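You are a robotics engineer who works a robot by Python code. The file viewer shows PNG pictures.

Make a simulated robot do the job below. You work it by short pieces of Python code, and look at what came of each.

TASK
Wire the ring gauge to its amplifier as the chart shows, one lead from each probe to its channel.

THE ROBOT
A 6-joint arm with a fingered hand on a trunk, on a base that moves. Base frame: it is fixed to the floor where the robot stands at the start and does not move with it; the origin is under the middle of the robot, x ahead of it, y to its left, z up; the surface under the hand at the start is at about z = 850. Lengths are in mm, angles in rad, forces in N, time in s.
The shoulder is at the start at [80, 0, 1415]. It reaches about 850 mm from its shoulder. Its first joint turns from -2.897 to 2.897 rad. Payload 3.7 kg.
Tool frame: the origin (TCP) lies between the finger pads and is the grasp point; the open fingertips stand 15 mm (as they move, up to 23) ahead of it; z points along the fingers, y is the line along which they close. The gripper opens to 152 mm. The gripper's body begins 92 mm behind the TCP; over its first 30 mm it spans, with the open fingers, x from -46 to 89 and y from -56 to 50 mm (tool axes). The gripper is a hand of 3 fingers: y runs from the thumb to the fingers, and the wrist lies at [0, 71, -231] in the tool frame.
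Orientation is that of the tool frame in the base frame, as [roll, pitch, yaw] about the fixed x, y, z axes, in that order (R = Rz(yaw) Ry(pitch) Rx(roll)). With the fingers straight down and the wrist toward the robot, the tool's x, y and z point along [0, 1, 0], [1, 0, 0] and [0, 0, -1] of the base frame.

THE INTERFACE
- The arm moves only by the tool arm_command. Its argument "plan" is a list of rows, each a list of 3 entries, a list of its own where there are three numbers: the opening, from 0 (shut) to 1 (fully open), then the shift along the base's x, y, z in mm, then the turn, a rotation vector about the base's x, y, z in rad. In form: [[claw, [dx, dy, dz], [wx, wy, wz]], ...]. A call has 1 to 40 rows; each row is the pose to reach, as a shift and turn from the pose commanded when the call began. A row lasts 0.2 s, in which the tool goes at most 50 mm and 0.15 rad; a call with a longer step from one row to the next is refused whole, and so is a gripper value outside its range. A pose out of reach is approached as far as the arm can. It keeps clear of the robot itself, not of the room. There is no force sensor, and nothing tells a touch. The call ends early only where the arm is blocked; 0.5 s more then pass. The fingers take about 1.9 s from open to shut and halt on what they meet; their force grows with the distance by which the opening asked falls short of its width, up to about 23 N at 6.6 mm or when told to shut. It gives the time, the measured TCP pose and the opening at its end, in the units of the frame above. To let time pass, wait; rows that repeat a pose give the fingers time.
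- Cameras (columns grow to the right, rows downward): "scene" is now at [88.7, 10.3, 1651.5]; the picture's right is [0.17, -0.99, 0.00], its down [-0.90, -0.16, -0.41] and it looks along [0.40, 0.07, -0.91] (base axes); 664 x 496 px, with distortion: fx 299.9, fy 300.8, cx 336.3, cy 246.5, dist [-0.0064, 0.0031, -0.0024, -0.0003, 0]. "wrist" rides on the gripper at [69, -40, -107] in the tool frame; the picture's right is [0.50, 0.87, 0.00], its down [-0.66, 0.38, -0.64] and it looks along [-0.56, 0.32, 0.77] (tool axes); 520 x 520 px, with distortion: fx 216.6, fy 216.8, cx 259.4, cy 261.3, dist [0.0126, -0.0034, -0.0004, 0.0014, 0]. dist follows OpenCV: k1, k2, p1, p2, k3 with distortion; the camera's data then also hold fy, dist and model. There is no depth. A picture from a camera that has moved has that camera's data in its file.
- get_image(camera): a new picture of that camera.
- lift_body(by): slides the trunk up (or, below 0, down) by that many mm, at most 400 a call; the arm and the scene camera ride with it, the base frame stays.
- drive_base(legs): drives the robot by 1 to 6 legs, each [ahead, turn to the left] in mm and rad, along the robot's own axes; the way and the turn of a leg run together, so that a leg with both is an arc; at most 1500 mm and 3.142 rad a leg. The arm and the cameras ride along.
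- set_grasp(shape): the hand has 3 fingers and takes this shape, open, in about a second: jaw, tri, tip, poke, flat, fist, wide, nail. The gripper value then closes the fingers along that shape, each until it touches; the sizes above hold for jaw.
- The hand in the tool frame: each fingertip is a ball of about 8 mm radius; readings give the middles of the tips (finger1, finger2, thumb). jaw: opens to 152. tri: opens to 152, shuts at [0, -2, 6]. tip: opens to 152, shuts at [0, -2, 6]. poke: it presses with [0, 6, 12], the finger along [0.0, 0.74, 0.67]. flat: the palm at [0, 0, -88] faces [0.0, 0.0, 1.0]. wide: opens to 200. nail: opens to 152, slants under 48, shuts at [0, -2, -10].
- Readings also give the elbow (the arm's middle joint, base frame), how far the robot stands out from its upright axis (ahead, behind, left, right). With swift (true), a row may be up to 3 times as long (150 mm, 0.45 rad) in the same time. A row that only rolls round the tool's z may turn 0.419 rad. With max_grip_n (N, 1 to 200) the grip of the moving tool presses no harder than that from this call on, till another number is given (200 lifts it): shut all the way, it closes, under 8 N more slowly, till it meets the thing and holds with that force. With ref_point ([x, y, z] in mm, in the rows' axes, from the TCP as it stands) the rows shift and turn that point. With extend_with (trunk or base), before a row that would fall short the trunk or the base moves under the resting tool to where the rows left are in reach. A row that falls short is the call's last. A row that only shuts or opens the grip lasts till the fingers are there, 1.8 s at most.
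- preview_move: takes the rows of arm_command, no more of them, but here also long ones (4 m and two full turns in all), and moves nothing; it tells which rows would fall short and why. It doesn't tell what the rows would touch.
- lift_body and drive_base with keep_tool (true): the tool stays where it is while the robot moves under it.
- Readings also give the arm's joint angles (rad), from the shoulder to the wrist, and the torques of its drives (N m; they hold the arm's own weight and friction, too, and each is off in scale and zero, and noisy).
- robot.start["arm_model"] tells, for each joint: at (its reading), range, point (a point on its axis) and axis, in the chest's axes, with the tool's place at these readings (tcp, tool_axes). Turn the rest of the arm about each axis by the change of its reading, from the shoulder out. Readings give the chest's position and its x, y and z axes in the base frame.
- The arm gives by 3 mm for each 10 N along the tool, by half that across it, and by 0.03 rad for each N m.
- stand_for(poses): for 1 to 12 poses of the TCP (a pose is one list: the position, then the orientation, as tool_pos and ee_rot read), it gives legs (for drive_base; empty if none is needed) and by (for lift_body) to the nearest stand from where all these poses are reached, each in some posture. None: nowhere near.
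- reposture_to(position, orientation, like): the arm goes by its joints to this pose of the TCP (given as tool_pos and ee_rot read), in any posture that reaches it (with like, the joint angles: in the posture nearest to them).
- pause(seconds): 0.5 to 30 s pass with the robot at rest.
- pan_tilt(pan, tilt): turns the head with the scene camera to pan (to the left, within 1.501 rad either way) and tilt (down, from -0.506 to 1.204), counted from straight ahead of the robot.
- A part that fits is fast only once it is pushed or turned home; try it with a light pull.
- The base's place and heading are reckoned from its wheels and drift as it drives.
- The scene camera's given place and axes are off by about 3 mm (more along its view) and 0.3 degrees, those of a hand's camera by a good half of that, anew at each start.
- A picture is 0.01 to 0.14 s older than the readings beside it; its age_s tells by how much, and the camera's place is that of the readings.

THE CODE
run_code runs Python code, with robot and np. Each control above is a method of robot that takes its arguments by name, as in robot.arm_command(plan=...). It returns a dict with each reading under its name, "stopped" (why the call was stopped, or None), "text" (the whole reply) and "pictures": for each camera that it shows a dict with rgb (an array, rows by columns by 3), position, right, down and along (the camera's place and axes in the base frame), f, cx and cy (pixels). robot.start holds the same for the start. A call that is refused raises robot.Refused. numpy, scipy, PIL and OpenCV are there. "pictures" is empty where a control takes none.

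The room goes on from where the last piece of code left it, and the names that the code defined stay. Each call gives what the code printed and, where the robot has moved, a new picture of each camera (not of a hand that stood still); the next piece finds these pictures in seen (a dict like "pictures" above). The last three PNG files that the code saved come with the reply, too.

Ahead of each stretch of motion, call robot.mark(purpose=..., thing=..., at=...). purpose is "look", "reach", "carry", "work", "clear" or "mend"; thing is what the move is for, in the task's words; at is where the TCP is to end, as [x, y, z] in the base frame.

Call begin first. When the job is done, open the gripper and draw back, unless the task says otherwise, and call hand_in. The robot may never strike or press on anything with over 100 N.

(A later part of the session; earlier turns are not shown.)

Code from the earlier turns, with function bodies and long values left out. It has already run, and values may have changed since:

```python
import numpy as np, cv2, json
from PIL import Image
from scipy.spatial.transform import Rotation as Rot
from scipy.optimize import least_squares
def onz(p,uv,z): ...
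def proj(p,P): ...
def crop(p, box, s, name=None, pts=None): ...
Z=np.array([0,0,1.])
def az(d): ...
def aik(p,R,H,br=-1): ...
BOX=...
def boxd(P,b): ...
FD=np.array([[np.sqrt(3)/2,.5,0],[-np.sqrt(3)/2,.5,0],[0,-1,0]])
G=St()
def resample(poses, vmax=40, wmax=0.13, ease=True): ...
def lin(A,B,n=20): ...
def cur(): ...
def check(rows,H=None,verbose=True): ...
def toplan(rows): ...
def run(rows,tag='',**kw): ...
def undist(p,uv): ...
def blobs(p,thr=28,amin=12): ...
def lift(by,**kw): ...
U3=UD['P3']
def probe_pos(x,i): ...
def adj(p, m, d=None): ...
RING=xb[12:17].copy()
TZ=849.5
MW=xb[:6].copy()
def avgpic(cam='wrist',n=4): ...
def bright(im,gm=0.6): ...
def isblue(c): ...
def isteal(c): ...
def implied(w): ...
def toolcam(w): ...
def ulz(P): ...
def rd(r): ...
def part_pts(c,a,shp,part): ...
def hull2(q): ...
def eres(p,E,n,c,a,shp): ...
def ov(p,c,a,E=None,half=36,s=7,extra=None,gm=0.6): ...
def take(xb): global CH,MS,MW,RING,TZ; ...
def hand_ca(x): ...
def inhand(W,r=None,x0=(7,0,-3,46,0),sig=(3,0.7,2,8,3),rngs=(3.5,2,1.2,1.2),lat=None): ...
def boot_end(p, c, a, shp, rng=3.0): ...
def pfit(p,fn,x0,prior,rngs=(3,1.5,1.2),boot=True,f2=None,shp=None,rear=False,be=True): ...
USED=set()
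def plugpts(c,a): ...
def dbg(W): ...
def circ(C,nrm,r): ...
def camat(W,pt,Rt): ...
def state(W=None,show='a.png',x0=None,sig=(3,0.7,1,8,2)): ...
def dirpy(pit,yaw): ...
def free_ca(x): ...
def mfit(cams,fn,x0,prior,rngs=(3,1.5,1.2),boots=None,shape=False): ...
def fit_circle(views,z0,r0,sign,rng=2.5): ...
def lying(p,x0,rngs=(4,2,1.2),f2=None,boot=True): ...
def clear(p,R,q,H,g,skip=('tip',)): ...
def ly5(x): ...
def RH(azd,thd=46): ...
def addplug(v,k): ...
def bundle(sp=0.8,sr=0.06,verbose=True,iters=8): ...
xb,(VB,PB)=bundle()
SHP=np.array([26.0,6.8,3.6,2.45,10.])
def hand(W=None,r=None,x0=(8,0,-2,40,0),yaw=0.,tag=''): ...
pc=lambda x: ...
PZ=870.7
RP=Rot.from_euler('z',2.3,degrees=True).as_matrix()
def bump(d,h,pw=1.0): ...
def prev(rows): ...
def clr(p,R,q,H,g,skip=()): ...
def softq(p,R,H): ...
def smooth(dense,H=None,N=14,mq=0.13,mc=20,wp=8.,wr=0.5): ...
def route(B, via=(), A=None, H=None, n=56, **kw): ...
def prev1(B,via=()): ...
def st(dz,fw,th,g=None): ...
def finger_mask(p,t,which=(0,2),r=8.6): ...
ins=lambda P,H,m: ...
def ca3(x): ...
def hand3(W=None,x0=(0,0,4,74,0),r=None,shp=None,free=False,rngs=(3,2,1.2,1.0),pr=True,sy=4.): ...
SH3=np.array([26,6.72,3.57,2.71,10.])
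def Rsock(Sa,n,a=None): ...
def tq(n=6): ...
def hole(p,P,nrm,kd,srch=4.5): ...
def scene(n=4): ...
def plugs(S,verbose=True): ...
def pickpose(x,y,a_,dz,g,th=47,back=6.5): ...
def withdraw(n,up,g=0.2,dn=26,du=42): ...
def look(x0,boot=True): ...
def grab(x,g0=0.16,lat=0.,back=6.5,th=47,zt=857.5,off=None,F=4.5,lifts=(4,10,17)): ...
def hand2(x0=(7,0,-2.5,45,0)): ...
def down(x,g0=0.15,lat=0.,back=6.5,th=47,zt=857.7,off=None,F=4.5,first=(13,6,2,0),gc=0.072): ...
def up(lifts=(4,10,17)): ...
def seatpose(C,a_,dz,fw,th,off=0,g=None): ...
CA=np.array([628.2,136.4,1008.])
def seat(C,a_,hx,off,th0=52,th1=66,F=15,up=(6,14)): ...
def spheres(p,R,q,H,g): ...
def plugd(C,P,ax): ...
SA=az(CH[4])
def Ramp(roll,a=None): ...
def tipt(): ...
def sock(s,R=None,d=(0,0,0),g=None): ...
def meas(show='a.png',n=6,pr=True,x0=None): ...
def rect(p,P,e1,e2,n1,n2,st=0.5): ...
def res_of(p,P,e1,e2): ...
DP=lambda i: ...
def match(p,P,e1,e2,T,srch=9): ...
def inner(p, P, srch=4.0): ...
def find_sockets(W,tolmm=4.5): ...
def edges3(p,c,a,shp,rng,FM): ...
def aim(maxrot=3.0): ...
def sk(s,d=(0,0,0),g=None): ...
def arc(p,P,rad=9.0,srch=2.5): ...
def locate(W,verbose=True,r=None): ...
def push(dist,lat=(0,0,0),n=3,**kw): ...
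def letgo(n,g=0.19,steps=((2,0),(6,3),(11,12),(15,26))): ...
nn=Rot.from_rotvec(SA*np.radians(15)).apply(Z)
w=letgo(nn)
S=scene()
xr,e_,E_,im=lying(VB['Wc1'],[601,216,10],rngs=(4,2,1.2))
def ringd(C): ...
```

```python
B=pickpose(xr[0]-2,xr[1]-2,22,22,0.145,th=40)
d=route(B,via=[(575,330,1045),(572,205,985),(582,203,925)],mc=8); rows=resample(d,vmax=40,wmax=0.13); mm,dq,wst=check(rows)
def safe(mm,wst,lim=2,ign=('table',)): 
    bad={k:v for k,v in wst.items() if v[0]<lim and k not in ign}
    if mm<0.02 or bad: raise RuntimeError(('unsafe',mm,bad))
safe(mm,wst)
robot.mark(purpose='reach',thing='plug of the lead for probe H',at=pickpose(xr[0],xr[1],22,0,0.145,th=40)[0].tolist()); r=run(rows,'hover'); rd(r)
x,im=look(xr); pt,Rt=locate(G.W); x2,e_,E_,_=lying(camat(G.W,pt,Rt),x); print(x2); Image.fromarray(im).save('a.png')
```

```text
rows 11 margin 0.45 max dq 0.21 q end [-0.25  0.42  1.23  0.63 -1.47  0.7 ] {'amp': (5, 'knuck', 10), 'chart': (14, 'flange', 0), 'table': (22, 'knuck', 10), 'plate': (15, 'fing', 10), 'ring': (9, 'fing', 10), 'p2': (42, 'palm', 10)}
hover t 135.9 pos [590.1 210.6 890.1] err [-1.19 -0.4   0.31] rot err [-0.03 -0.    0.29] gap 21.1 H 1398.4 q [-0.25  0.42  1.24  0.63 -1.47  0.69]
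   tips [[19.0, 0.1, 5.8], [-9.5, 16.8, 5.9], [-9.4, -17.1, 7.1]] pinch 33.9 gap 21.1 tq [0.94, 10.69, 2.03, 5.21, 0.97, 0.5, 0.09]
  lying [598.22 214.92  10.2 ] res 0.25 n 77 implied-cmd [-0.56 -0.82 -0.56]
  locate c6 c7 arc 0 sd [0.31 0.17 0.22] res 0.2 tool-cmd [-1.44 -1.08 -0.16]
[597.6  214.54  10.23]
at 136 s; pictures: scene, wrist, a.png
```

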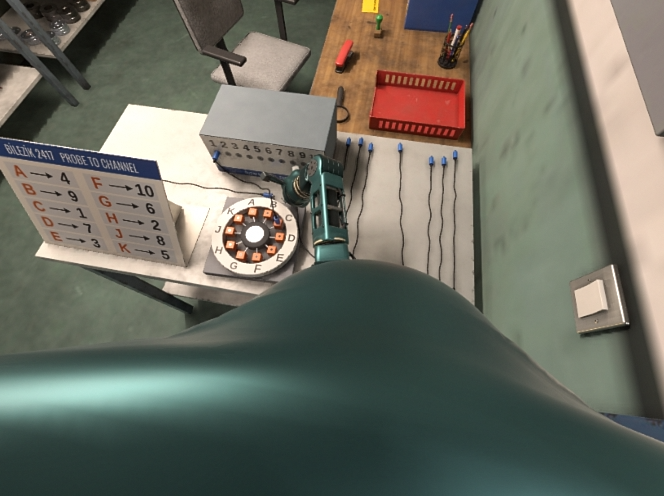

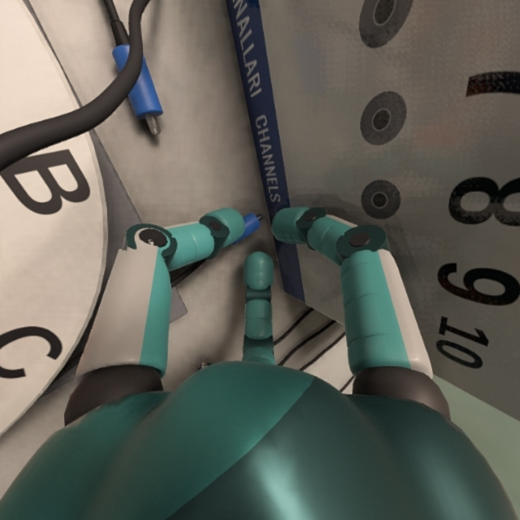

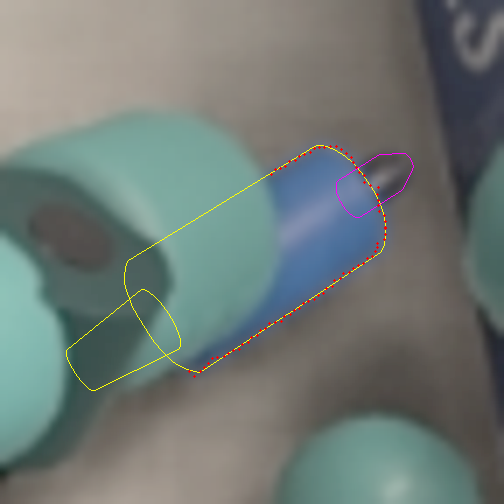

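```python
M=np.array([x2[0],x2[1],0])-6.5*az(x2[2]); c_=M+6.5*az(21)
r=down([c_[0],c_[1],21],g0=0.145,th=40.5,off=pt-G.p,gc=0.076)
hx,im=hand(G.Wp,x0=(7,0,-2.5,40,5),yaw=6.); Image.fromarray(np.hstack([im,bright(crop(G.Wp,(200,180,326,306),4),0.6)])).save('a.png')
```

```text
pinch t 138.1 pos [593.3 215.8 867.9] err [-1.2   0.63  0.29] rot err [ 0.08 -0.16  0.28] gap 15.3 H 1398.7 q [-0.26  0.43  1.13  0.64 -1.37  0.65]
   tips [[9.6, 0.1, 2.7], [-7.1, 13.0, 5.8], [-7.7, -12.9, 5.5]] pinch 25.9 gap 15.3 tq [1.66, 9.23, 2.49, 3.17, 0.3, 0.25, 0.22]
    hx [ 6.07  0.03 -0.81 39.49  5.92] res 0.27 n 49 delta -1.4 tip [12.75  2.87 24.06]
at 138 s; pictures: scene, wrist, a.png
```

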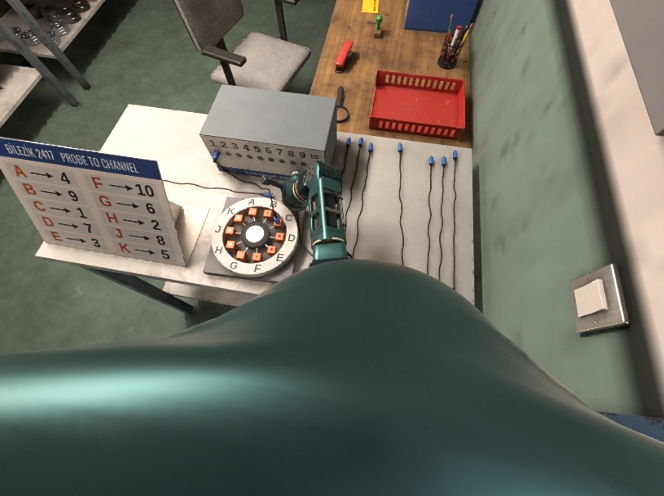

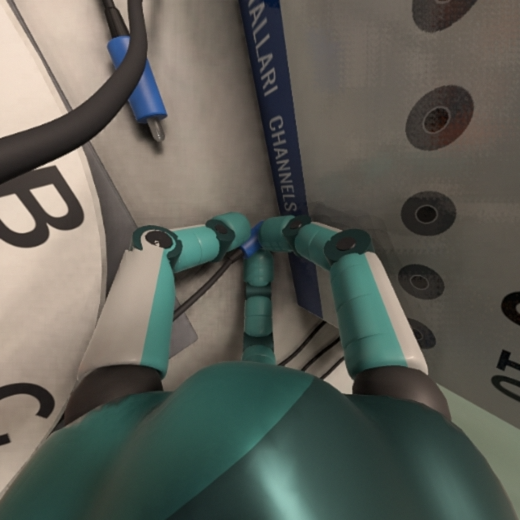

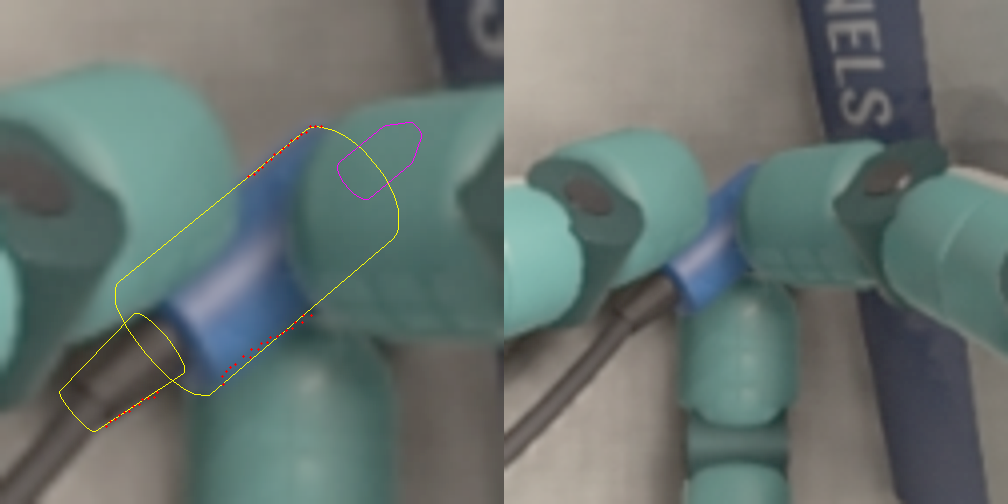

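```python
robot.mark(purpose='carry',thing='lead plug to probe H',at=(probe_pos(RING,7)+[0,0,22]).tolist())
p0,R0,g0=cur(); R1=RH(12,50)
rows=[(p0+[0,0,4],R0,g0),(p0+[-1,-1,10],R0,g0),(p0+[-3,-6,17],R0,g0)]; rows+=resample(lin(rows[-1],(np.array([578,160,893.]),R1,g0)),vmax=22); mm,dq,wst=check(rows)
r=run(rows,'out'); rd(r)
def handw(x0,W=None,sy=5.):
    # weak (pen) grip: the same fit as hand3, the two pinching tips alone fix the depth
    W=avgpic(n=6) if W is None else W; t=np.array(G.r['fingertips']); p=toolcam(W); FM=finger_mask(p,t); x=np.array(x0,float)
    for rng in (3.5,2.5,1.5,1.2):
        E=edges3(p,*ca3(x),SH3,rng,FM); n=undist(p,E[:,:2])
        def f(z):
            c,a=ca3(z); d=np.linalg.norm(np.cross(t-c,a),axis=1)
            return np.r_[eres(p,E,n,c,a,SH3)/0.2*0.5,(d[1]-d[2])/0.6,z[4]/sy,(z[3]-x0[3])/15]
        x=least_squares(f,x,loss='soft_l1',f_scale=1.5).x
    c,a=ca3(x); G.x3=x; G.c,G.a=c,a; G.W=W; e=eres(p,E,n,c,a,SH3); Mm=(t[1]+t[2])/2; nt=U3-a*(U3@a); nt/=np.linalg.norm(nt); G.delta=(c-Mm)@nt; G.back=(c-Mm)@a
    print('  x3',x,'res %.2f n %d/%d'%(1.48*np.median(np.abs(e)),(E[:,2]==0).sum(),(E[:,2]==1).sum()),'tipdist',np.linalg.norm(np.cross(t-c,a),axis=1),'delta %.1f back %.1f'%(G.delta,G.back),'pin',ulz(plugpts(c,a)))
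    box=(222,203,286,275); sc=8; im=bright(crop(p,box,sc),0.55).copy(); T=lambda q:np.round((np.atleast_2d(q)-box[:2]+.5)*sc-.5).astype(np.int32)
    for k in range(3): cv2.polylines(im,[cv2.convexHull(T(proj(p,part_pts(c,a,SH3,k))))],True,(255,255,0) if k<2 else (255,0,255),1)
    for q in T(E[:,:2]): cv2.circle(im,tuple(int(z) for z in q),1,(255,0,0),-1)
    return x,im
def h2x(hx):
    t=np.radians(hx[3]); m=np.array([-7.9+hx[2]*np.sin(t),6-hx[2]*np.cos(t)]); s=(6-m[1])/np.sin(t); return np.array([m[0]+s*np.cos(t),hx[1],hx[0]-s,hx[3],hx[4]])
x,im=handw(h2x([6.5,0,-2.2,43,3])); Image.fromarray(im).save('a.png')
```

```text
rows 6 margin 0.57 max dq 0.11 q end [-0.19  0.2   1.49  0.63 -1.29  0.7 ] {'amp': (5, 'knuck', 0), 'table': (6, 'knuck', 0), 'plate': (4, 'fing', 0), 'ring': (8, 'fing', 0), 'p2': (33, 'palm', 0)}
out t 139.7 pos [575.6 161.7 892.9] err [-2.4  1.7 -0.1] rot err [-0.22 -0.27 -0.15] gap 14.6 H 1398.7 q [-0.19  0.2   1.5   0.62 -1.28  0.71]
   tips [[11.4, -0.2, 4.7], [-7.1, 13.0, 5.8], [-8.0, -14.6, 5.7]] pinch 27.6 gap 14.6 tq [0.49, 8.95, 1.98, 4.57, 0.68, 0.88, 0.09]
  x3 [-8.23 -0.9   6.86 43.96  7.08] res 0.20 n 53/50 tipdist [14.6  13.76 13.58] delta -0.6 back 6.5 pin [12.03  2.6  25.54]
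at 140 s; pictures: scene, wrist, a.png
```

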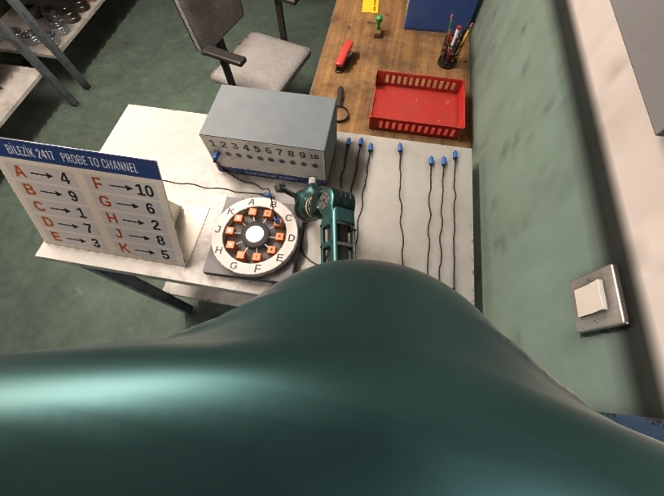

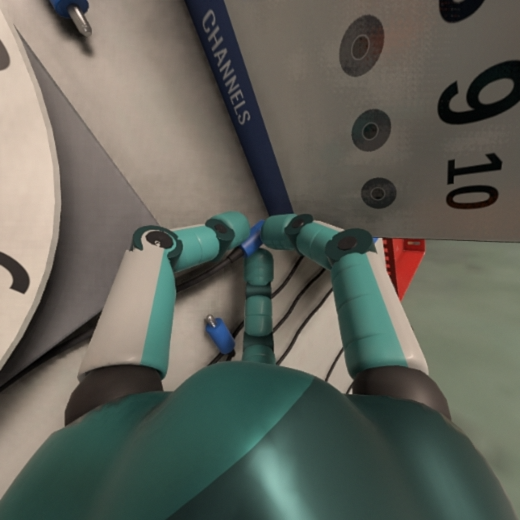

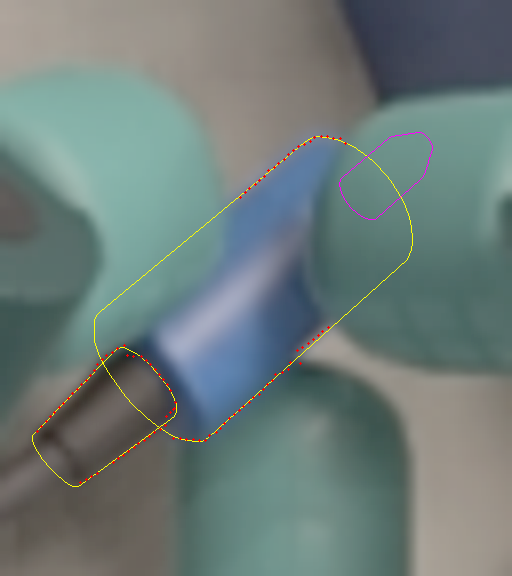

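```python
p0,R0,g0=cur()
r=run([(p0,R0,0.)],'squeeze',max_grip_n=12); rd(r); x,im=handw(G.x3+[0,0,0,6,0]); Image.fromarray(im).save('a.png')
```

```text
squeeze t 140.4 pos [575.5 161.5 892.7] err [-2.5  1.5 -0.3] rot err [-0.14 -0.06 -0.25] gap 14.6 H 1398.8 q [-0.19  0.2   1.5   0.62 -1.29  0.71]
   tips [[7.5, 0.6, 2.5], [-7.1, 13.0, 5.8], [-7.8, -12.8, 5.6]] pinch 25.8 gap 14.6 tq [0.59, 8.99, 1.81, 4.53, 0.78, 0.8, 0.07]
  x3 [-8.85 -0.31  7.75 43.33  4.7 ] res 0.20 n 40/52 tipdist [13.78 13.26 12.51] delta -1.1 back 6.9 pin [12.36  2.09 26.  ]
at 140 s; pictures: scene, wrist, a.png
```

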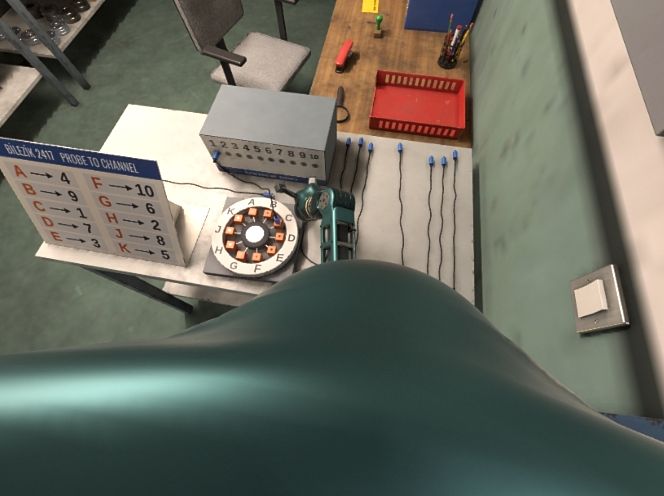

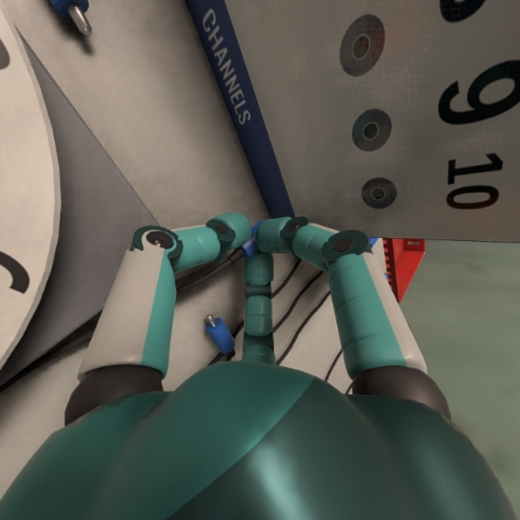

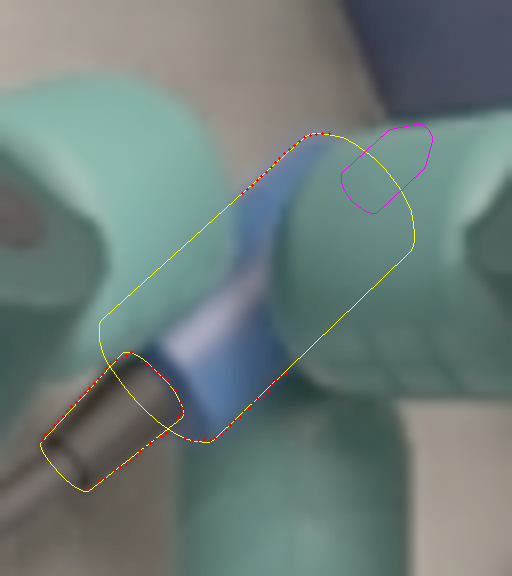

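```python
r=run([(p0,R0,0.)],'squeeze',max_grip_n=20); rd(r); x,im=handw(G.x3+[0,0,0,5,0]); Image.fromarray(im).save('a.png')
```

```text
squeeze t 141.1 pos [575.6 161.5 892.8] err [-2.4  1.5 -0.2] rot err [-0.14 -0.06 -0.25] gap 12.0 H 1398.8 q [-0.19  0.2   1.5   0.62 -1.29  0.71]
   tips [[2.2, 0.4, 0.0], [-5.8, 8.9, 3.6], [-5.4, -8.7, 3.8]] pinch 17.6 gap 12.0 tq [1.09, 8.42, 2.08, 4.5, 0.82, 0.68, 0.11]
  x3 [-6.01  0.82 -4.21 71.79 16.3 ] res 0.40 n 0/35 tipdist [9.71 8.44 8.69] delta -1.1 back -2.0 pin [-0.82  5.67 21.77]
at 142 s; pictures: scene, wrist, a.png
```

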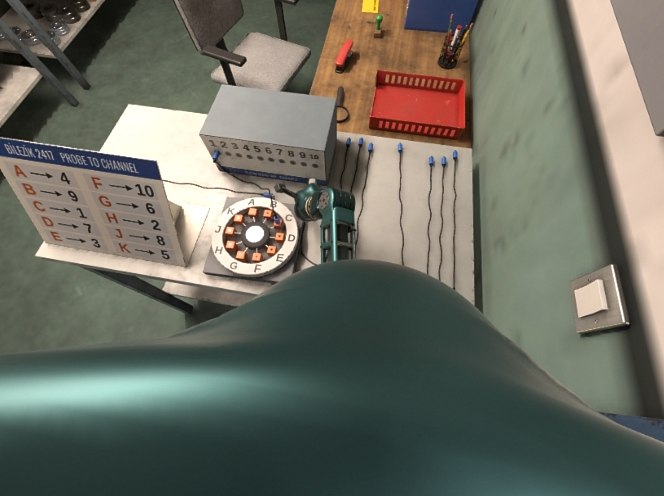

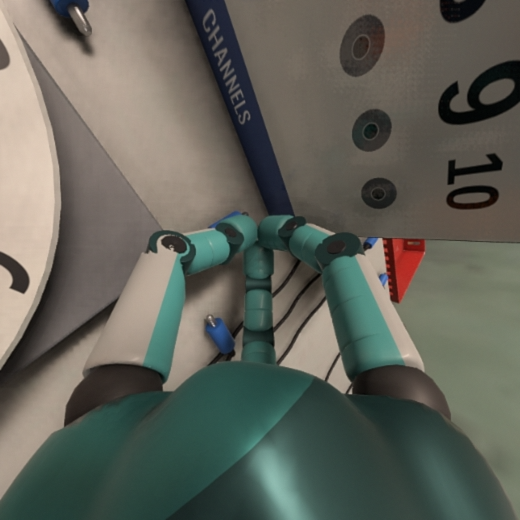

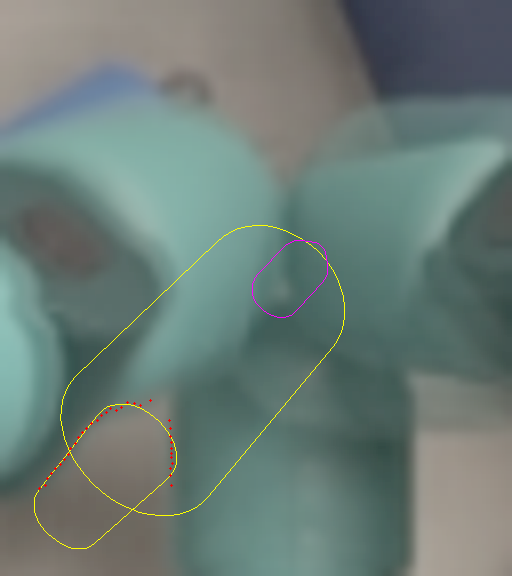

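```python
robot.mark(purpose='mend',thing='dropped plug of the lead for probe H',at=[585,168,868])
R1=RH(10,43); r=run([(G.p+[-1,1,0],Rot.from_matrix([G.R,R1]).mean().as_matrix(),0.08),(G.p+[-2,2,0],R1,0.155),(G.p+[-2,2,0],R1,0.155)],'open',max_grip_n=4.5); rd(r)
W=avgpic(); cam=adj(W,MW)
def findplug(cam,near,rad=25):
    best=None
    for b in blobs(cam):
        P=onz(cam,b['uv'],TZ+9); d=np.linalg.norm(P[:2]-np.array(near[:2]))
        if d<rad and (best is None or b['area']>best[0]): best=(b['area'],P)
    return None if best is None else best[1]
P=findplug(cam,(588,172)); print(P); x,im=look([P[0],P[1],8]); Image.fromarray(im).save('a.png')
```

```text
open t 142.7 pos [575.4 162.9 893.4] err [-0.6  0.9  0.4] rot err [0.   0.16 0.1 ] gap 23.8 H 1398.8 q [-0.21  0.26  1.48  0.59 -1.4   0.85]
   tips [[20.5, 0.4, 5.3], [-9.4, 17.2, 5.8], [-11.1, -16.9, 6.1]] pinch 34.2 gap 23.8 tq [0.97, 8.73, 1.55, 4.57, 0.77, 0.75, 0.03]
[592.03 169.05 859.74]
  lying [592.01 168.71  -2.81] res 0.27 n 20 implied-cmd [-1.94 -1.03 -0.38]
at 143 s; pictures: scene, wrist, a.png
```

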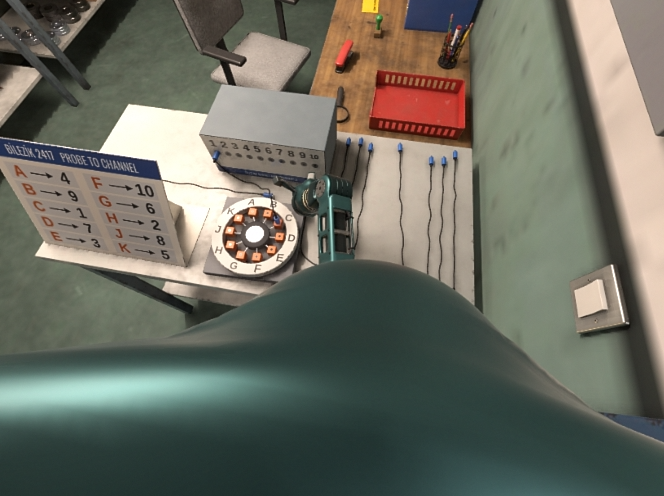

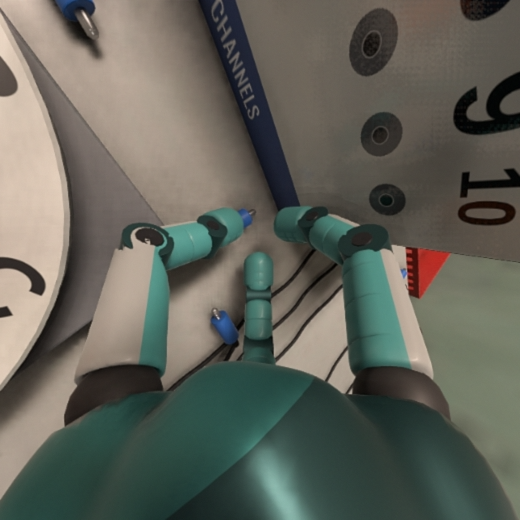

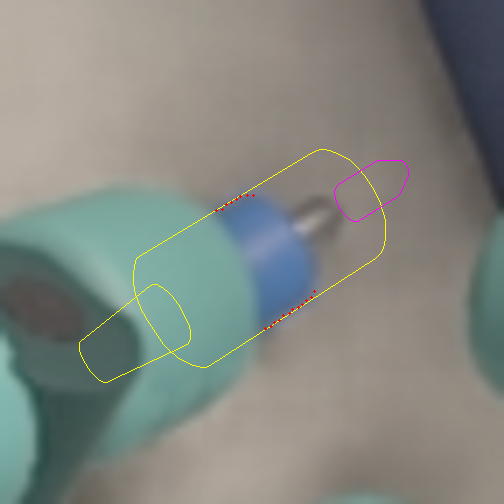

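```python
from scipy.optimize import minimize
def coarse(cam,x0,rad=14,arng=30):
    uv=proj(cam,[x0[0],x0[1],TZ+6.8]); sc=cam['f']/((np.array([x0[0],x0[1],TZ+7])-cam['position'])@cam['along']); h=int((rad+26)*sc*1.3)+3
    u0,v0=max(int(uv[0])-h,0),max(int(uv[1])-h,0); im=cam['rgb'][v0:v0+2*h,u0:u0+2*h].astype(float)
    B=np.clip((isblue(im)-0.15)/0.15,0,1)*(im[...,2]>im[...,1]*1.08); Tl=np.clip((isteal(im)-0.12)/0.08,0,1)*(1-B)
    val=(B-(1-B-Tl)).astype(np.float32)
    def score(x):
        H=cv2.convexHull(np.round((proj(cam,part_pts(np.array([x[0],x[1],TZ+6.8]),az(x[2]),SHP,0))-[u0,v0])*16).astype(np.int32))
        m=np.zeros(val.shape,np.uint8); cv2.fillConvexPoly(m,H,255,cv2.LINE_AA,4)
        return -(val*m).sum()/255+0.01*((x[0]-x0[0])**2+(x[1]-x0[1])**2)+0.004*(x[2]-x0[2])**2
    st=[(x0[0]+i,x0[1]+j,x0[2]+k) for i in np.arange(-rad,rad+1,rad/3) for j in np.arange(-rad,rad+1,rad/3) for k in np.linspace(-arng,arng,5)]
    st.sort(key=score); rs=[minimize(score,s,method='Nelder-Mead',options=dict(initial_simplex=np.array(s)+np.vstack([np.zeros(3),np.diag([2,2,8.])]),xatol=0.1,fatol=0.2)) for s in st[:3]]
    return min(rs,key=lambda r:r.fun).x
def look(x0,boot=True,rad=14,arng=30):
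    W=avgpic(); G.W=W; cam=adj(W,MW); pt,Rt=implied(W); f2=proj(toolcam(W),FD[1]*(8+77.5*G.g)+[0,0,6])
    xc=coarse(cam,x0,rad,arng); x,e,E,im=lying(cam,xc,rngs=(2.5,1.5,1.2),f2=f2,boot=boot); print('  coarse',xc,'lying',x,'res %.2f n %d'%(e,len(E)),'implied-cmd',pt-G.p); G.pt=pt; G.xl=x
    return x,im
x,im=look([588,169,0]); Image.fromarray(im).save('a.png')
for a_ in (0,5):
    p,R,g=pickpose(x[0],x[1],a_,0,0.15,th=43); print({k:v for k,v in clear(p,R,None,G.H,g).items() if v[0]<30})
```

```text
coarse [581.07 168.03   6.91] lying [581.24 168.87  -0.8 ] res 0.26 n 42 implied-cmd [-1.94 -1.03 -0.38]
{'amp': (19, 'knuck'), 'table': (0, 'knuck'), 'plate': (-3, 'fing'), 'ring': (5, 'fing'), 'p2': (28, 'palm')}
{'amp': (19, 'knuck'), 'table': (0, 'knuck'), 'plate': (-7, 'fing'), 'ring': (7, 'fing')}
at 143 s; pictures: a.png
```

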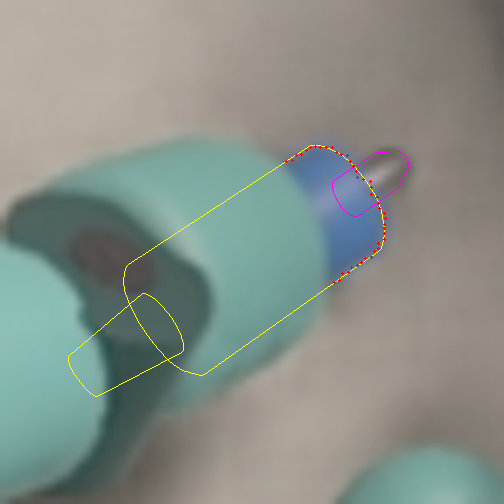

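```python
def fingers(p,R,g):
    Sp=spheres(p,R,None,0,g); C=np.array([z[0] for z in Sp[:18]]); r_=np.array([z[1] for z in Sp[:18]]); ix=[i for i in range(17) if i%6!=5]; T=(0,.33,.66,1)
    return np.vstack([C[i]+(C[i+1]-C[i])*t for i in ix for t in T]),np.array([r_[i]+(r_[i+1]-r_[i])*t for i in ix for t in T])
def plated(C):
    Q=(C-np.r_[RING[:2],0])@RP; return np.linalg.norm(np.maximum(np.c_[np.abs(Q[:,:2])-120,Q[:,2]-PZ],0),axis=1)
for a_ in (-14,-9,-4,0):
    s=''
    for th in (37,40,43):
        for back in (6.5,4):
            p,R,g=pickpose(x[0],x[1],a_,2,0.135,th=th,back=back); C,r_=fingers(p,R,g); s+=' | th%d b%.0f plate %.1f ring %.1f'%(th,back,(plated(C)-r_).min(),(ringd(C)-r_).min())
    print(a_,s)
```

```text
-14  | th37 b6 plate 6.2 ring 13.2 | th37 b4 plate 7.5 ring 15.4 | th40 b6 plate 3.7 ring 10.0 | th40 b4 plate 5.1 ring 11.7 | th43 b6 plate 1.2 ring 6.1 | th43 b4 plate 2.6 ring 7.8
-9  | th37 b6 plate 3.3 ring 11.8 | th37 b4 plate 4.9 ring 13.9 | th40 b6 plate 1.1 ring 8.8 | th40 b4 plate 2.6 ring 10.9 | th43 b6 plate -1.1 ring 5.5 | th43 b4 plate 0.1 ring 7.1
-4  | th37 b6 plate 1.1 ring 11.2 | th37 b4 plate 2.4 ring 13.1 | th40 b6 plate -0.9 ring 8.3 | th40 b4 plate 0.2 ring 10.3 | th43 b6 plate -3.1 ring 5.6 | th43 b4 plate -2.0 ring 7.1
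0  | th37 b6 plate -0.8 ring 11.2 | th37 b4 plate 0.8 ring 13.0 | th40 b6 plate -2.7 ring 8.4 | th40 b4 plate -1.1 ring 10.3 | th43 b6 plate -4.6 ring 5.9 | th43 b4 plate -3.2 ring 7.5
at 143 s; pictures: none, as the robot has not moved
```

```python
M=np.array([x[0],x[1],0])-6.3*az(x[2]); c_=M+6.5*az(-11)
B=pickpose(c_[0],c_[1],-11,17,0.145,th=40); B=(B[0]-np.array([-1.3,-0.2,0]),B[1],B[2]); r=run(resample(lin(cur(),B),vmax=20,wmax=0.13,ease=False),'turn'); 
x3,im=look(x,rad=4,arng=8); pt,Rt=locate(G.W); x3,e_,E_,_=lying(camat(G.W,pt,Rt),x3,rngs=(2,1.2)); print(x3)
M=np.array([x3[0],x3[1],0])-6.3*az(x3[2]); c_=M+6.5*az(-11)
r=down([c_[0],c_[1],-11],g0=0.145,th=40,off=pt-G.p,gc=0.076,first=(10,5,2,0))
x,im2=handw(h2x([6.5,0,-1.5,40,-7]),W=G.Wp,sy=8); Image.fromarray(np.hstack([np.pad(im,((0,72),(0,0),(0,0))),im2])).save('a.png')
```

```text
turn t 143.9 pos [578.3 170.5 883.2] err [-0.35  1.81 -1.59] rot err [-0.13  0.02 -0.18] gap 22.9 H 1398.8 q [-0.35  0.27  1.45  0.39 -1.18  1.33]
  coarse [581.76 170.98  -3.5 ] lying [581.84 170.5   -2.99] res 0.18 n 86 implied-cmd [-1.15 -0.12 -0.44]
  locate c8 c9 arc 0 sd [0.33 0.23 0.24] res 0.5 tool-cmd [-2.16  0.92 -0.67]
[580.75 171.66  -3.01]
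pinch t 145.9 pos [576.8 170.2 869. ] err [-1.86 -0.48  0.2 ] rot err [-0.03 -0.18 -0.12] gap 15.6 H 1399.0 q [-0.35  0.27  1.39  0.4  -1.13  1.3 ]
   tips [[10.5, -0.3, 2.6], [-7.7, 12.9, 4.9], [-7.0, -12.5, 6.0]] pinch 25.4 gap 15.6 tq [1.86, 8.34, 1.99, 3.42, 0.24, 0.37, 0.27]
  x3 [-10.96   0.86   9.81  36.14  -7.23] res 0.18 n 48/34 tipdist [15.41 12.49 13.05] delta -2.5 back 7.1 pin [14.12 -3.08 24.32]
at 146 s; pictures: scene, wrist, a.png
```

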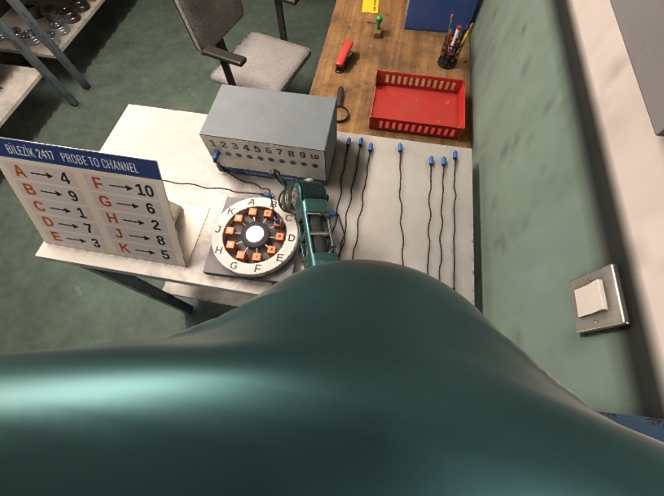

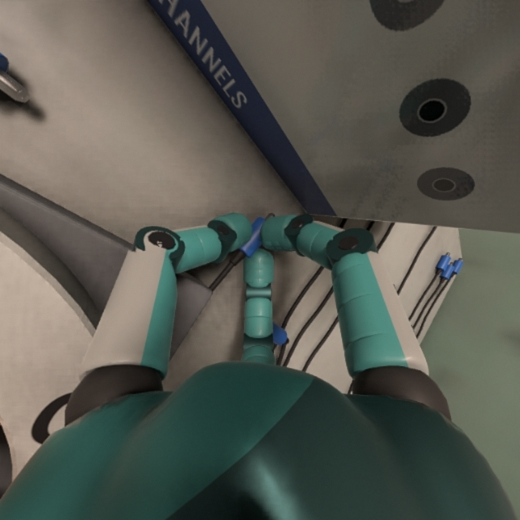

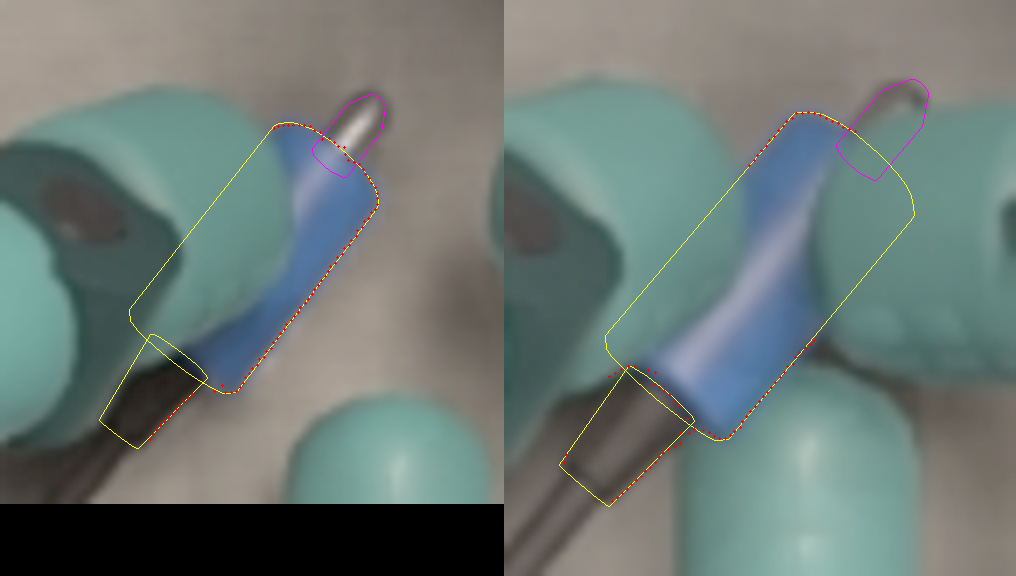

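```python
AZA=36; CS=CA+[-3.4,-0.2,0]; OFFA=np.array([-1.5,-0.5,-0.3])
robot.mark(purpose='carry',thing='lead plug for probe H (seat it in the fingers on the amplifier corner)',at=seatpose(CS,AZA,1,0,66)[0].tolist())
r=up((4,10,17)); x,im=handw(G.x3+[0,0,0,3,0])
if G.delta<-5 or len(blobs(G.W))==0: raise SystemExit
B=seatpose(CS,AZA,18,-2,52,OFFA)
d=route(B,via=[(568,158,960),(590,135,1032)],mc=12); rows=resample(d,vmax=35,wmax=0.12); mm,dq,wst=check(rows); safe(mm,wst)
T=np.array([p+R@plugpts(G.c,G.a) for p,R,g in rows]); print('pin to amp',boxd(T,BOX['amp']).round(0))
r=run(rows,'hover'); rd(r); x,im=handw(G.x3); pt,Rt=locate(G.W); Image.fromarray(im).save('a.png')
```

```text
lift t 146.8 pos [575.8 170.8 885.7] err [-2.86  0.12 -0.1 ] rot err [-0.1  -0.15  0.02] gap 15.1 H 1399.0 q [-0.35  0.27  1.45  0.38 -1.19  1.33]
   tips [[11.9, 0.2, 3.8], [-8.5, 14.4, 6.3], [-7.0, -12.5, 6.0]] pinch 26.9 gap 15.1 tq [0.72, 9.49, 1.75, 3.96, 0.38, 0.9, 0.18]
  x3 [-13.58   1.66  12.24  35.17  -7.91] res 0.17 n 52/27 tipdist [16.51 13.47 13.8 ] delta -3.2 back 7.3 pin [13.74 -2.98 25.25]
rows 9 margin 0.10 max dq 0.15 q end [ 0.02  0.52  1.51  0.82 -1.91  0.46] {'amp': (18, 'knuck', 8), 'table': (36, 'knuck', 0), 'plate': (25, 'knuck', 0), 'ring': (26, 'fing', 0), 'p2': (38, 'palm', 0)}
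pin to amp [26. 31. 32. 28. 21. 22. 22. 23. 24.]
hover t 149.0 pos [ 621.9  136.1 1035.4] err [-2.63  0.69 -0.89] rot err [0.1  0.23 0.13] gap 13.3 H 1398.1 q [ 0.02  0.52  1.51  0.82 -1.91  0.46]
   tips [[10.5, -0.8, 4.4], [-8.5, 14.4, 6.3], [-7.0, -12.5, 6.0]] pinch 26.9 gap 13.3 tq [0.12, 11.54, 2.12, 4.1, 0.92, 0.64, 0.11]
  x3 [-12.75   0.85  11.71  41.21  -5.21] res 0.17 n 50/35 tipdist [16.54 14.03 13.44] delta -3.2 back 7.9 pin [12.12 -2.17 27.79]
  locate d6 c6 d7 c7 d8 c8 c9 arc 0 sd [0.31 0.29 0.34] res 0.8 tool-cmd [-3.09  0.28 -1.12]
at 149 s; pictures: scene, wrist, a.png
```

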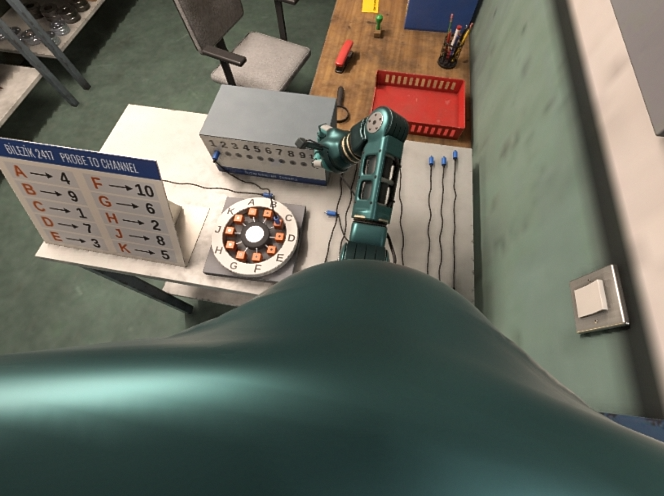

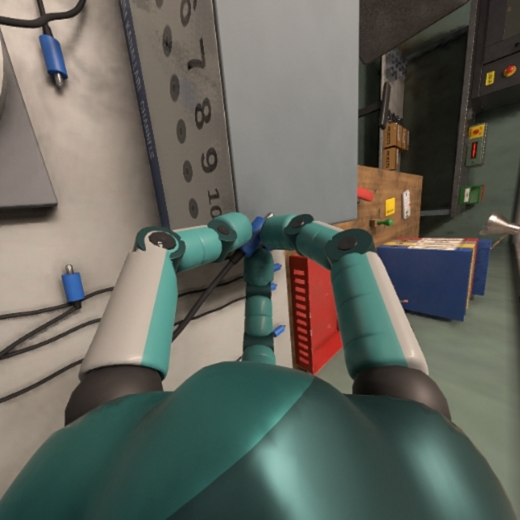

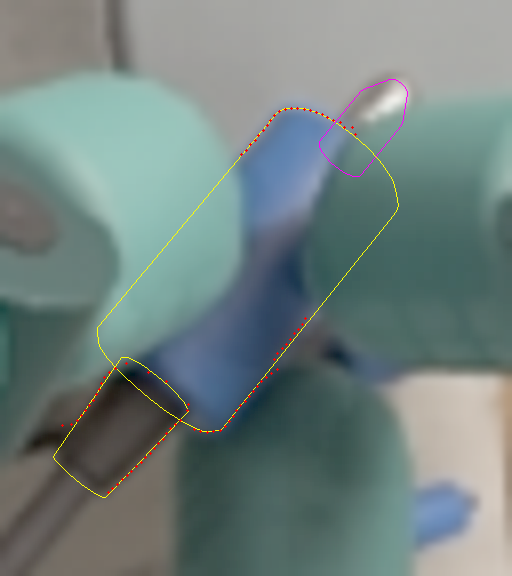

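```python
def seat(C,a_,off,th0=52,th1=67,f0=-1.8,f1=0.8,z1=0.5):
    G.Ps=P=lambda dz,f,th=th1,g=None: seatpose(C,a_,dz,f,th,off,g); G.f1=f1; G.z1=z1
    run([P(13,f0,th0),P(8.8,f0,th0+1)],'touch')
    r=run([P(8.8+(z1-8.8)*t,f0+(f1-f0)*t,th0+1+(th1-th0-1)*t) for t in (0.15,0.42,0.72,1)],'press',max_grip_n=1); rd(r); return r
def squeeze(up=((6,0),(14,-3)),F=16):
    P=G.Ps; r=run([P(G.z1+0.3,G.f1,g=0.),P(2.2,G.f1,g=0.)]+[P(z,G.f1+f,g=0.) for z,f in up],'squeeze',max_grip_n=F); rd(r); return r
robot.mark(purpose='work',thing='seat the plug for probe H deeper in the fingers',at=seatpose(CS,AZA,1,0,67)[0].tolist())
r=seat(CS,AZA,np.array([-2.8,-0.8,-0.3]))
def fit3(W=None,cands=((0,0,4.5,68,0),(-3,0,6,66,0),(-6,0,7,58,0)),pr=True):
    W=avgpic(n=6) if W is None else W; best=None; t=np.array(G.r['fingertips']); p=toolcam(W); FM=finger_mask(p,t)
    for x0 in cands:
        x,im=hand3(W,x0=x0,rngs=(3.5,2.5,1.5),pr=False); E=edges3(p,*ca3(x),SH3,1.2,FM); n=(np.abs(eres(p,E,undist(p,E[:,:2]),*ca3(x),SH3))<0.5).sum() if len(E) else 0
        if best is None or n>best[0]: best=(n,x)
    return hand3(W,x0=best[1],rngs=(1.5,1.2,1.0),pr=pr)
x,im=fit3(); Image.fromarray(np.hstack([im,bright(crop(G.W,(231,203,287,275),8),0.45)])).save('a.png')
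```

```text
touch t 149.9 pos [ 623.9  136.5 1028.7] err [-1.95  0.77  1.62] rot err [ 0.16 -0.19  0.02] gap 13.4 H 1398.4 q [ 0.02  0.51  1.49  0.82 -1.87  0.42]
press t 151.3 pos [ 624.1  136.1 1018.9] err [-1.91  0.26  0.5 ] rot err [-0.15  0.04  0.11] gap 15.6 H 1397.8 q [ 0.07  0.39  1.49  0.93 -1.67  0.18]
   tips [[16.0, 0.5, 6.4], [-7.1, 13.6, 6.4], [-7.1, -13.0, 6.7]] pinch 26.6 gap 15.6 tq [0.65, 8.99, 1.83, 3.71, 0.8, 0.52, 0.22]
  x3 [  1.04   0.27   3.76  65.54 -10.  ] res 0.28 n 76/52 tipdist [13.5  14.65 15.57] pin tip [11.34 -4.11 28.64]
at 151 s; pictures: scene, wrist, a.png
```

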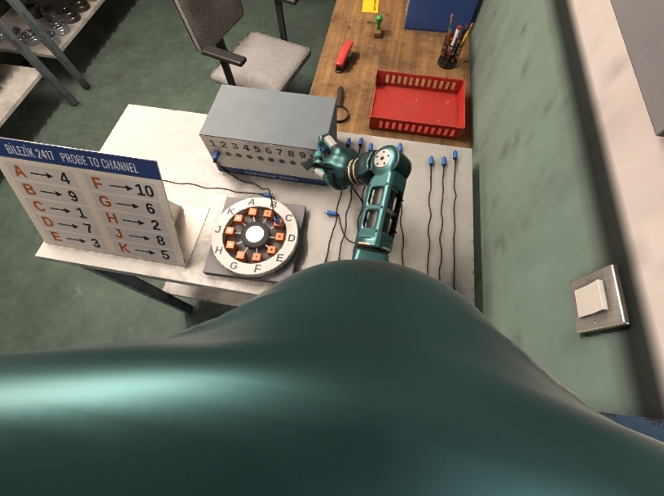

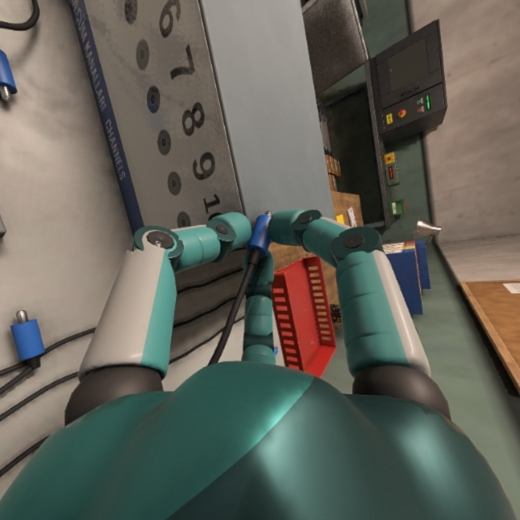

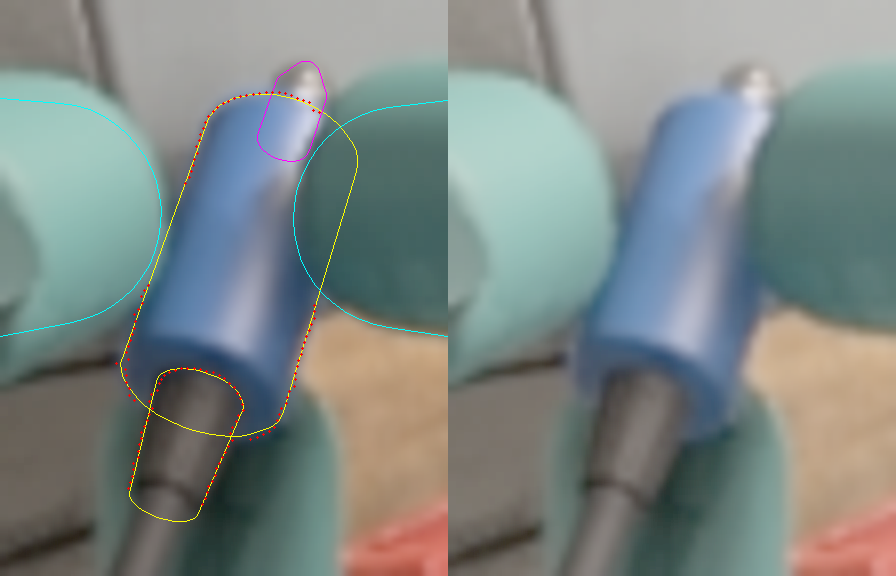

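```python
robot.mark(purpose='carry',thing='lead plug to probe H',at=(probe_pos(RING,7)+[0,0,22]).tolist())
r=squeeze(); x,im=hand3(x0=G.x3*[0.5,0,1,1,0.7]+[0,0,0,3,0]); Image.fromarray(im).save('a.png')
G.S=probe_pos(RING,7); G.Sa=-Z.astype(float); G.Rs=Rsock(G.Sa,az(-140)); B=sock(7,d=(1.8,1.2,0))
d=route(B,via=[(520,130,1035),(390,200,1015),(362,310,975)]); rows=resample(d,vmax=42,wmax=0.14); mm,dq,wst=check(rows)
print(np.array([np.r_[p+R@tipt(),R@G.a,aik(p,R,G.H)[0]] for p,R,g in rows[::3]]))
def pv(rows):
    t=robot.preview_move(plan=toplan(rows[:40]))['text']; print(t[:220].split('\n')[0]); return t.startswith('every')
```

```text
squeeze t 152.8 pos [ 621.6  134.2 1031.4] err [-1.98  0.12 -0.5 ] rot err [-0.15  0.11  0.2 ] gap 13.9 H 1397.8 q [ 0.08  0.39  1.54  0.94 -1.71  0.22]
   tips [[14.5, 0.2, 5.5], [-7.1, 11.4, 5.1], [-6.0, -10.5, 4.9]] pinch 21.9 gap 13.9 tq [1.06, 10.69, 2.02, 4.03, 1.35, 0.63, 0.17]
  x3 [ 1.38  0.15  3.17 70.94 -8.49] res 0.24 n 56/53 tipdist [12.61 13.05 12.88] pin tip [ 9.34 -3.49 29.06] 
rows 24 margin 0.13 max dq 0.13 q end [-1.    0.2   1.81 -0.62 -1.47 -1.8 ] {'amp': (18, 'knuck', 0), 'plate': (48, 'knuck', 23), 'ring': (27, 'knuck', 23)}
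[[ 635.49  154.1  1029.31    0.69    0.72   -0.06    0.08    0.36    1.59    0.91   -1.73    0.17]
 [ 571.83  155.2  1031.41    0.53    0.84   -0.08    0.1     0.21    1.84    0.76   -1.82   -0.18]
 [ 507.9   161.24 1027.99    0.34    0.92   -0.18    0.09    0.08    2.05    0.59   -1.88   -0.56]
 [ 439.01  189.55 1015.53    0.14    0.93   -0.35   -0.02   -0.04    2.24    0.4    -1.86   -0.88]
 [ 391.57  225.3   998.53   -0.04    0.83   -0.55   -0.23   -0.08    2.32    0.17   -1.82   -1.13]
 [ 368.98  270.06  977.81   -0.16    0.64   -0.75   -0.52   -0.03    2.28   -0.08   -1.77   -1.33]
 [ 358.37  317.03  951.56   -0.17    0.39   -0.91   -0.78    0.07    2.13   -0.34   -1.69   -1.52]
 [ 365.45  343.62  918.02   -0.06    0.1    -0.99   -0.95    0.16    1.91   -0.55   -1.55   -1.73]]
at 153 s; pictures: scene, wrist, a.png
```

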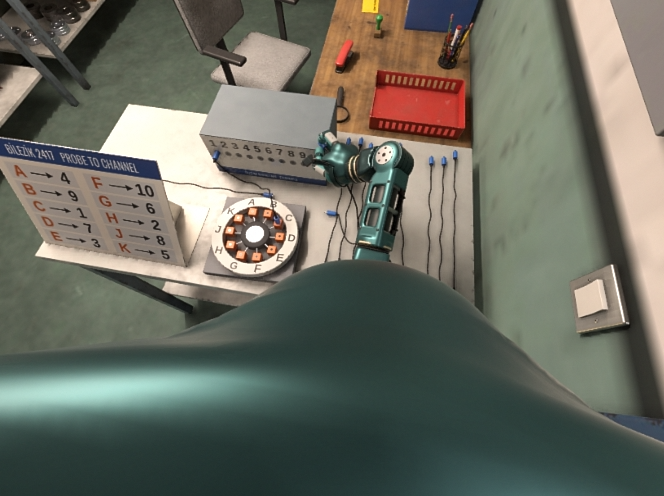

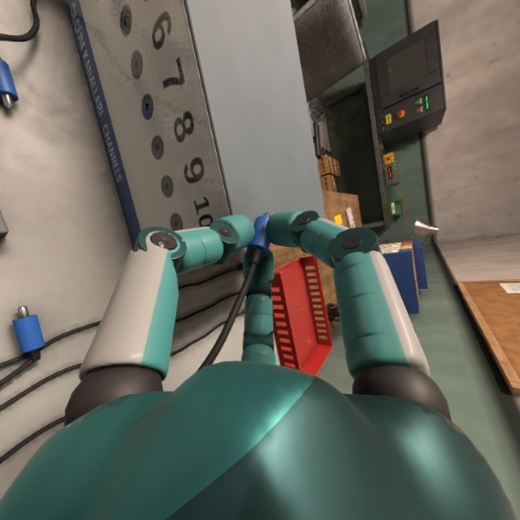

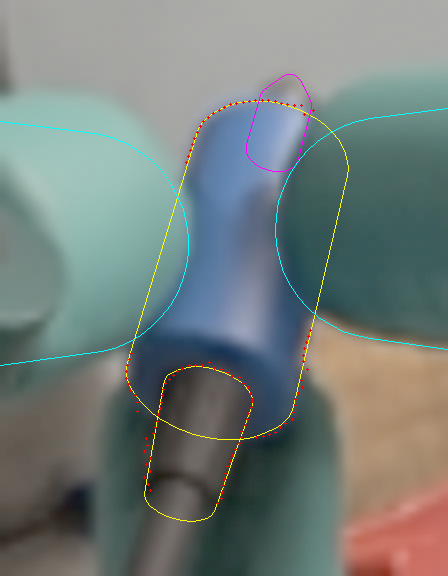

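```python
safe(mm,wst); assert pv(rows)
r=run(rows,'over H'); rd(r); e=meas()
```

```text
every row is in reach
over H t 158.1 pos [371.2 347.8 933. ] err [-0.72 -0.5  -1.2 ] rot err [ 0.02 -0.04  0.11] gap 13.8 H 1397.8 q [-1.    0.19  1.81 -0.63 -1.47 -1.8 ]
   tips [[13.0, -0.5, 6.0], [-7.1, 11.4, 5.1], [-6.0, -10.5, 4.9]] pinch 21.9 gap 13.8 tq [0.06, 8.58, 1.41, 4.12, -0.52, 0.9, 0.22]
  x3 [ 0.81  0.66  4.25 73.26 -7.47] res 0.32 n 46/30 tipdist [11.7  12.54 13.04] pin tip [ 8.17 -2.69 30.45] 
  locate p0 p5 p6 p7 p8 p9 arc 0 sd [0.19 0.14 0.18] res 0.8 tool-cmd [-0.85 -0.3  -0.21]
  tip-socket [1.49 2.7  5.99] axis off 2.6 deg [ 0.02  0.04 -1.  ]
at 158 s; pictures: scene, wrist, a.png
```

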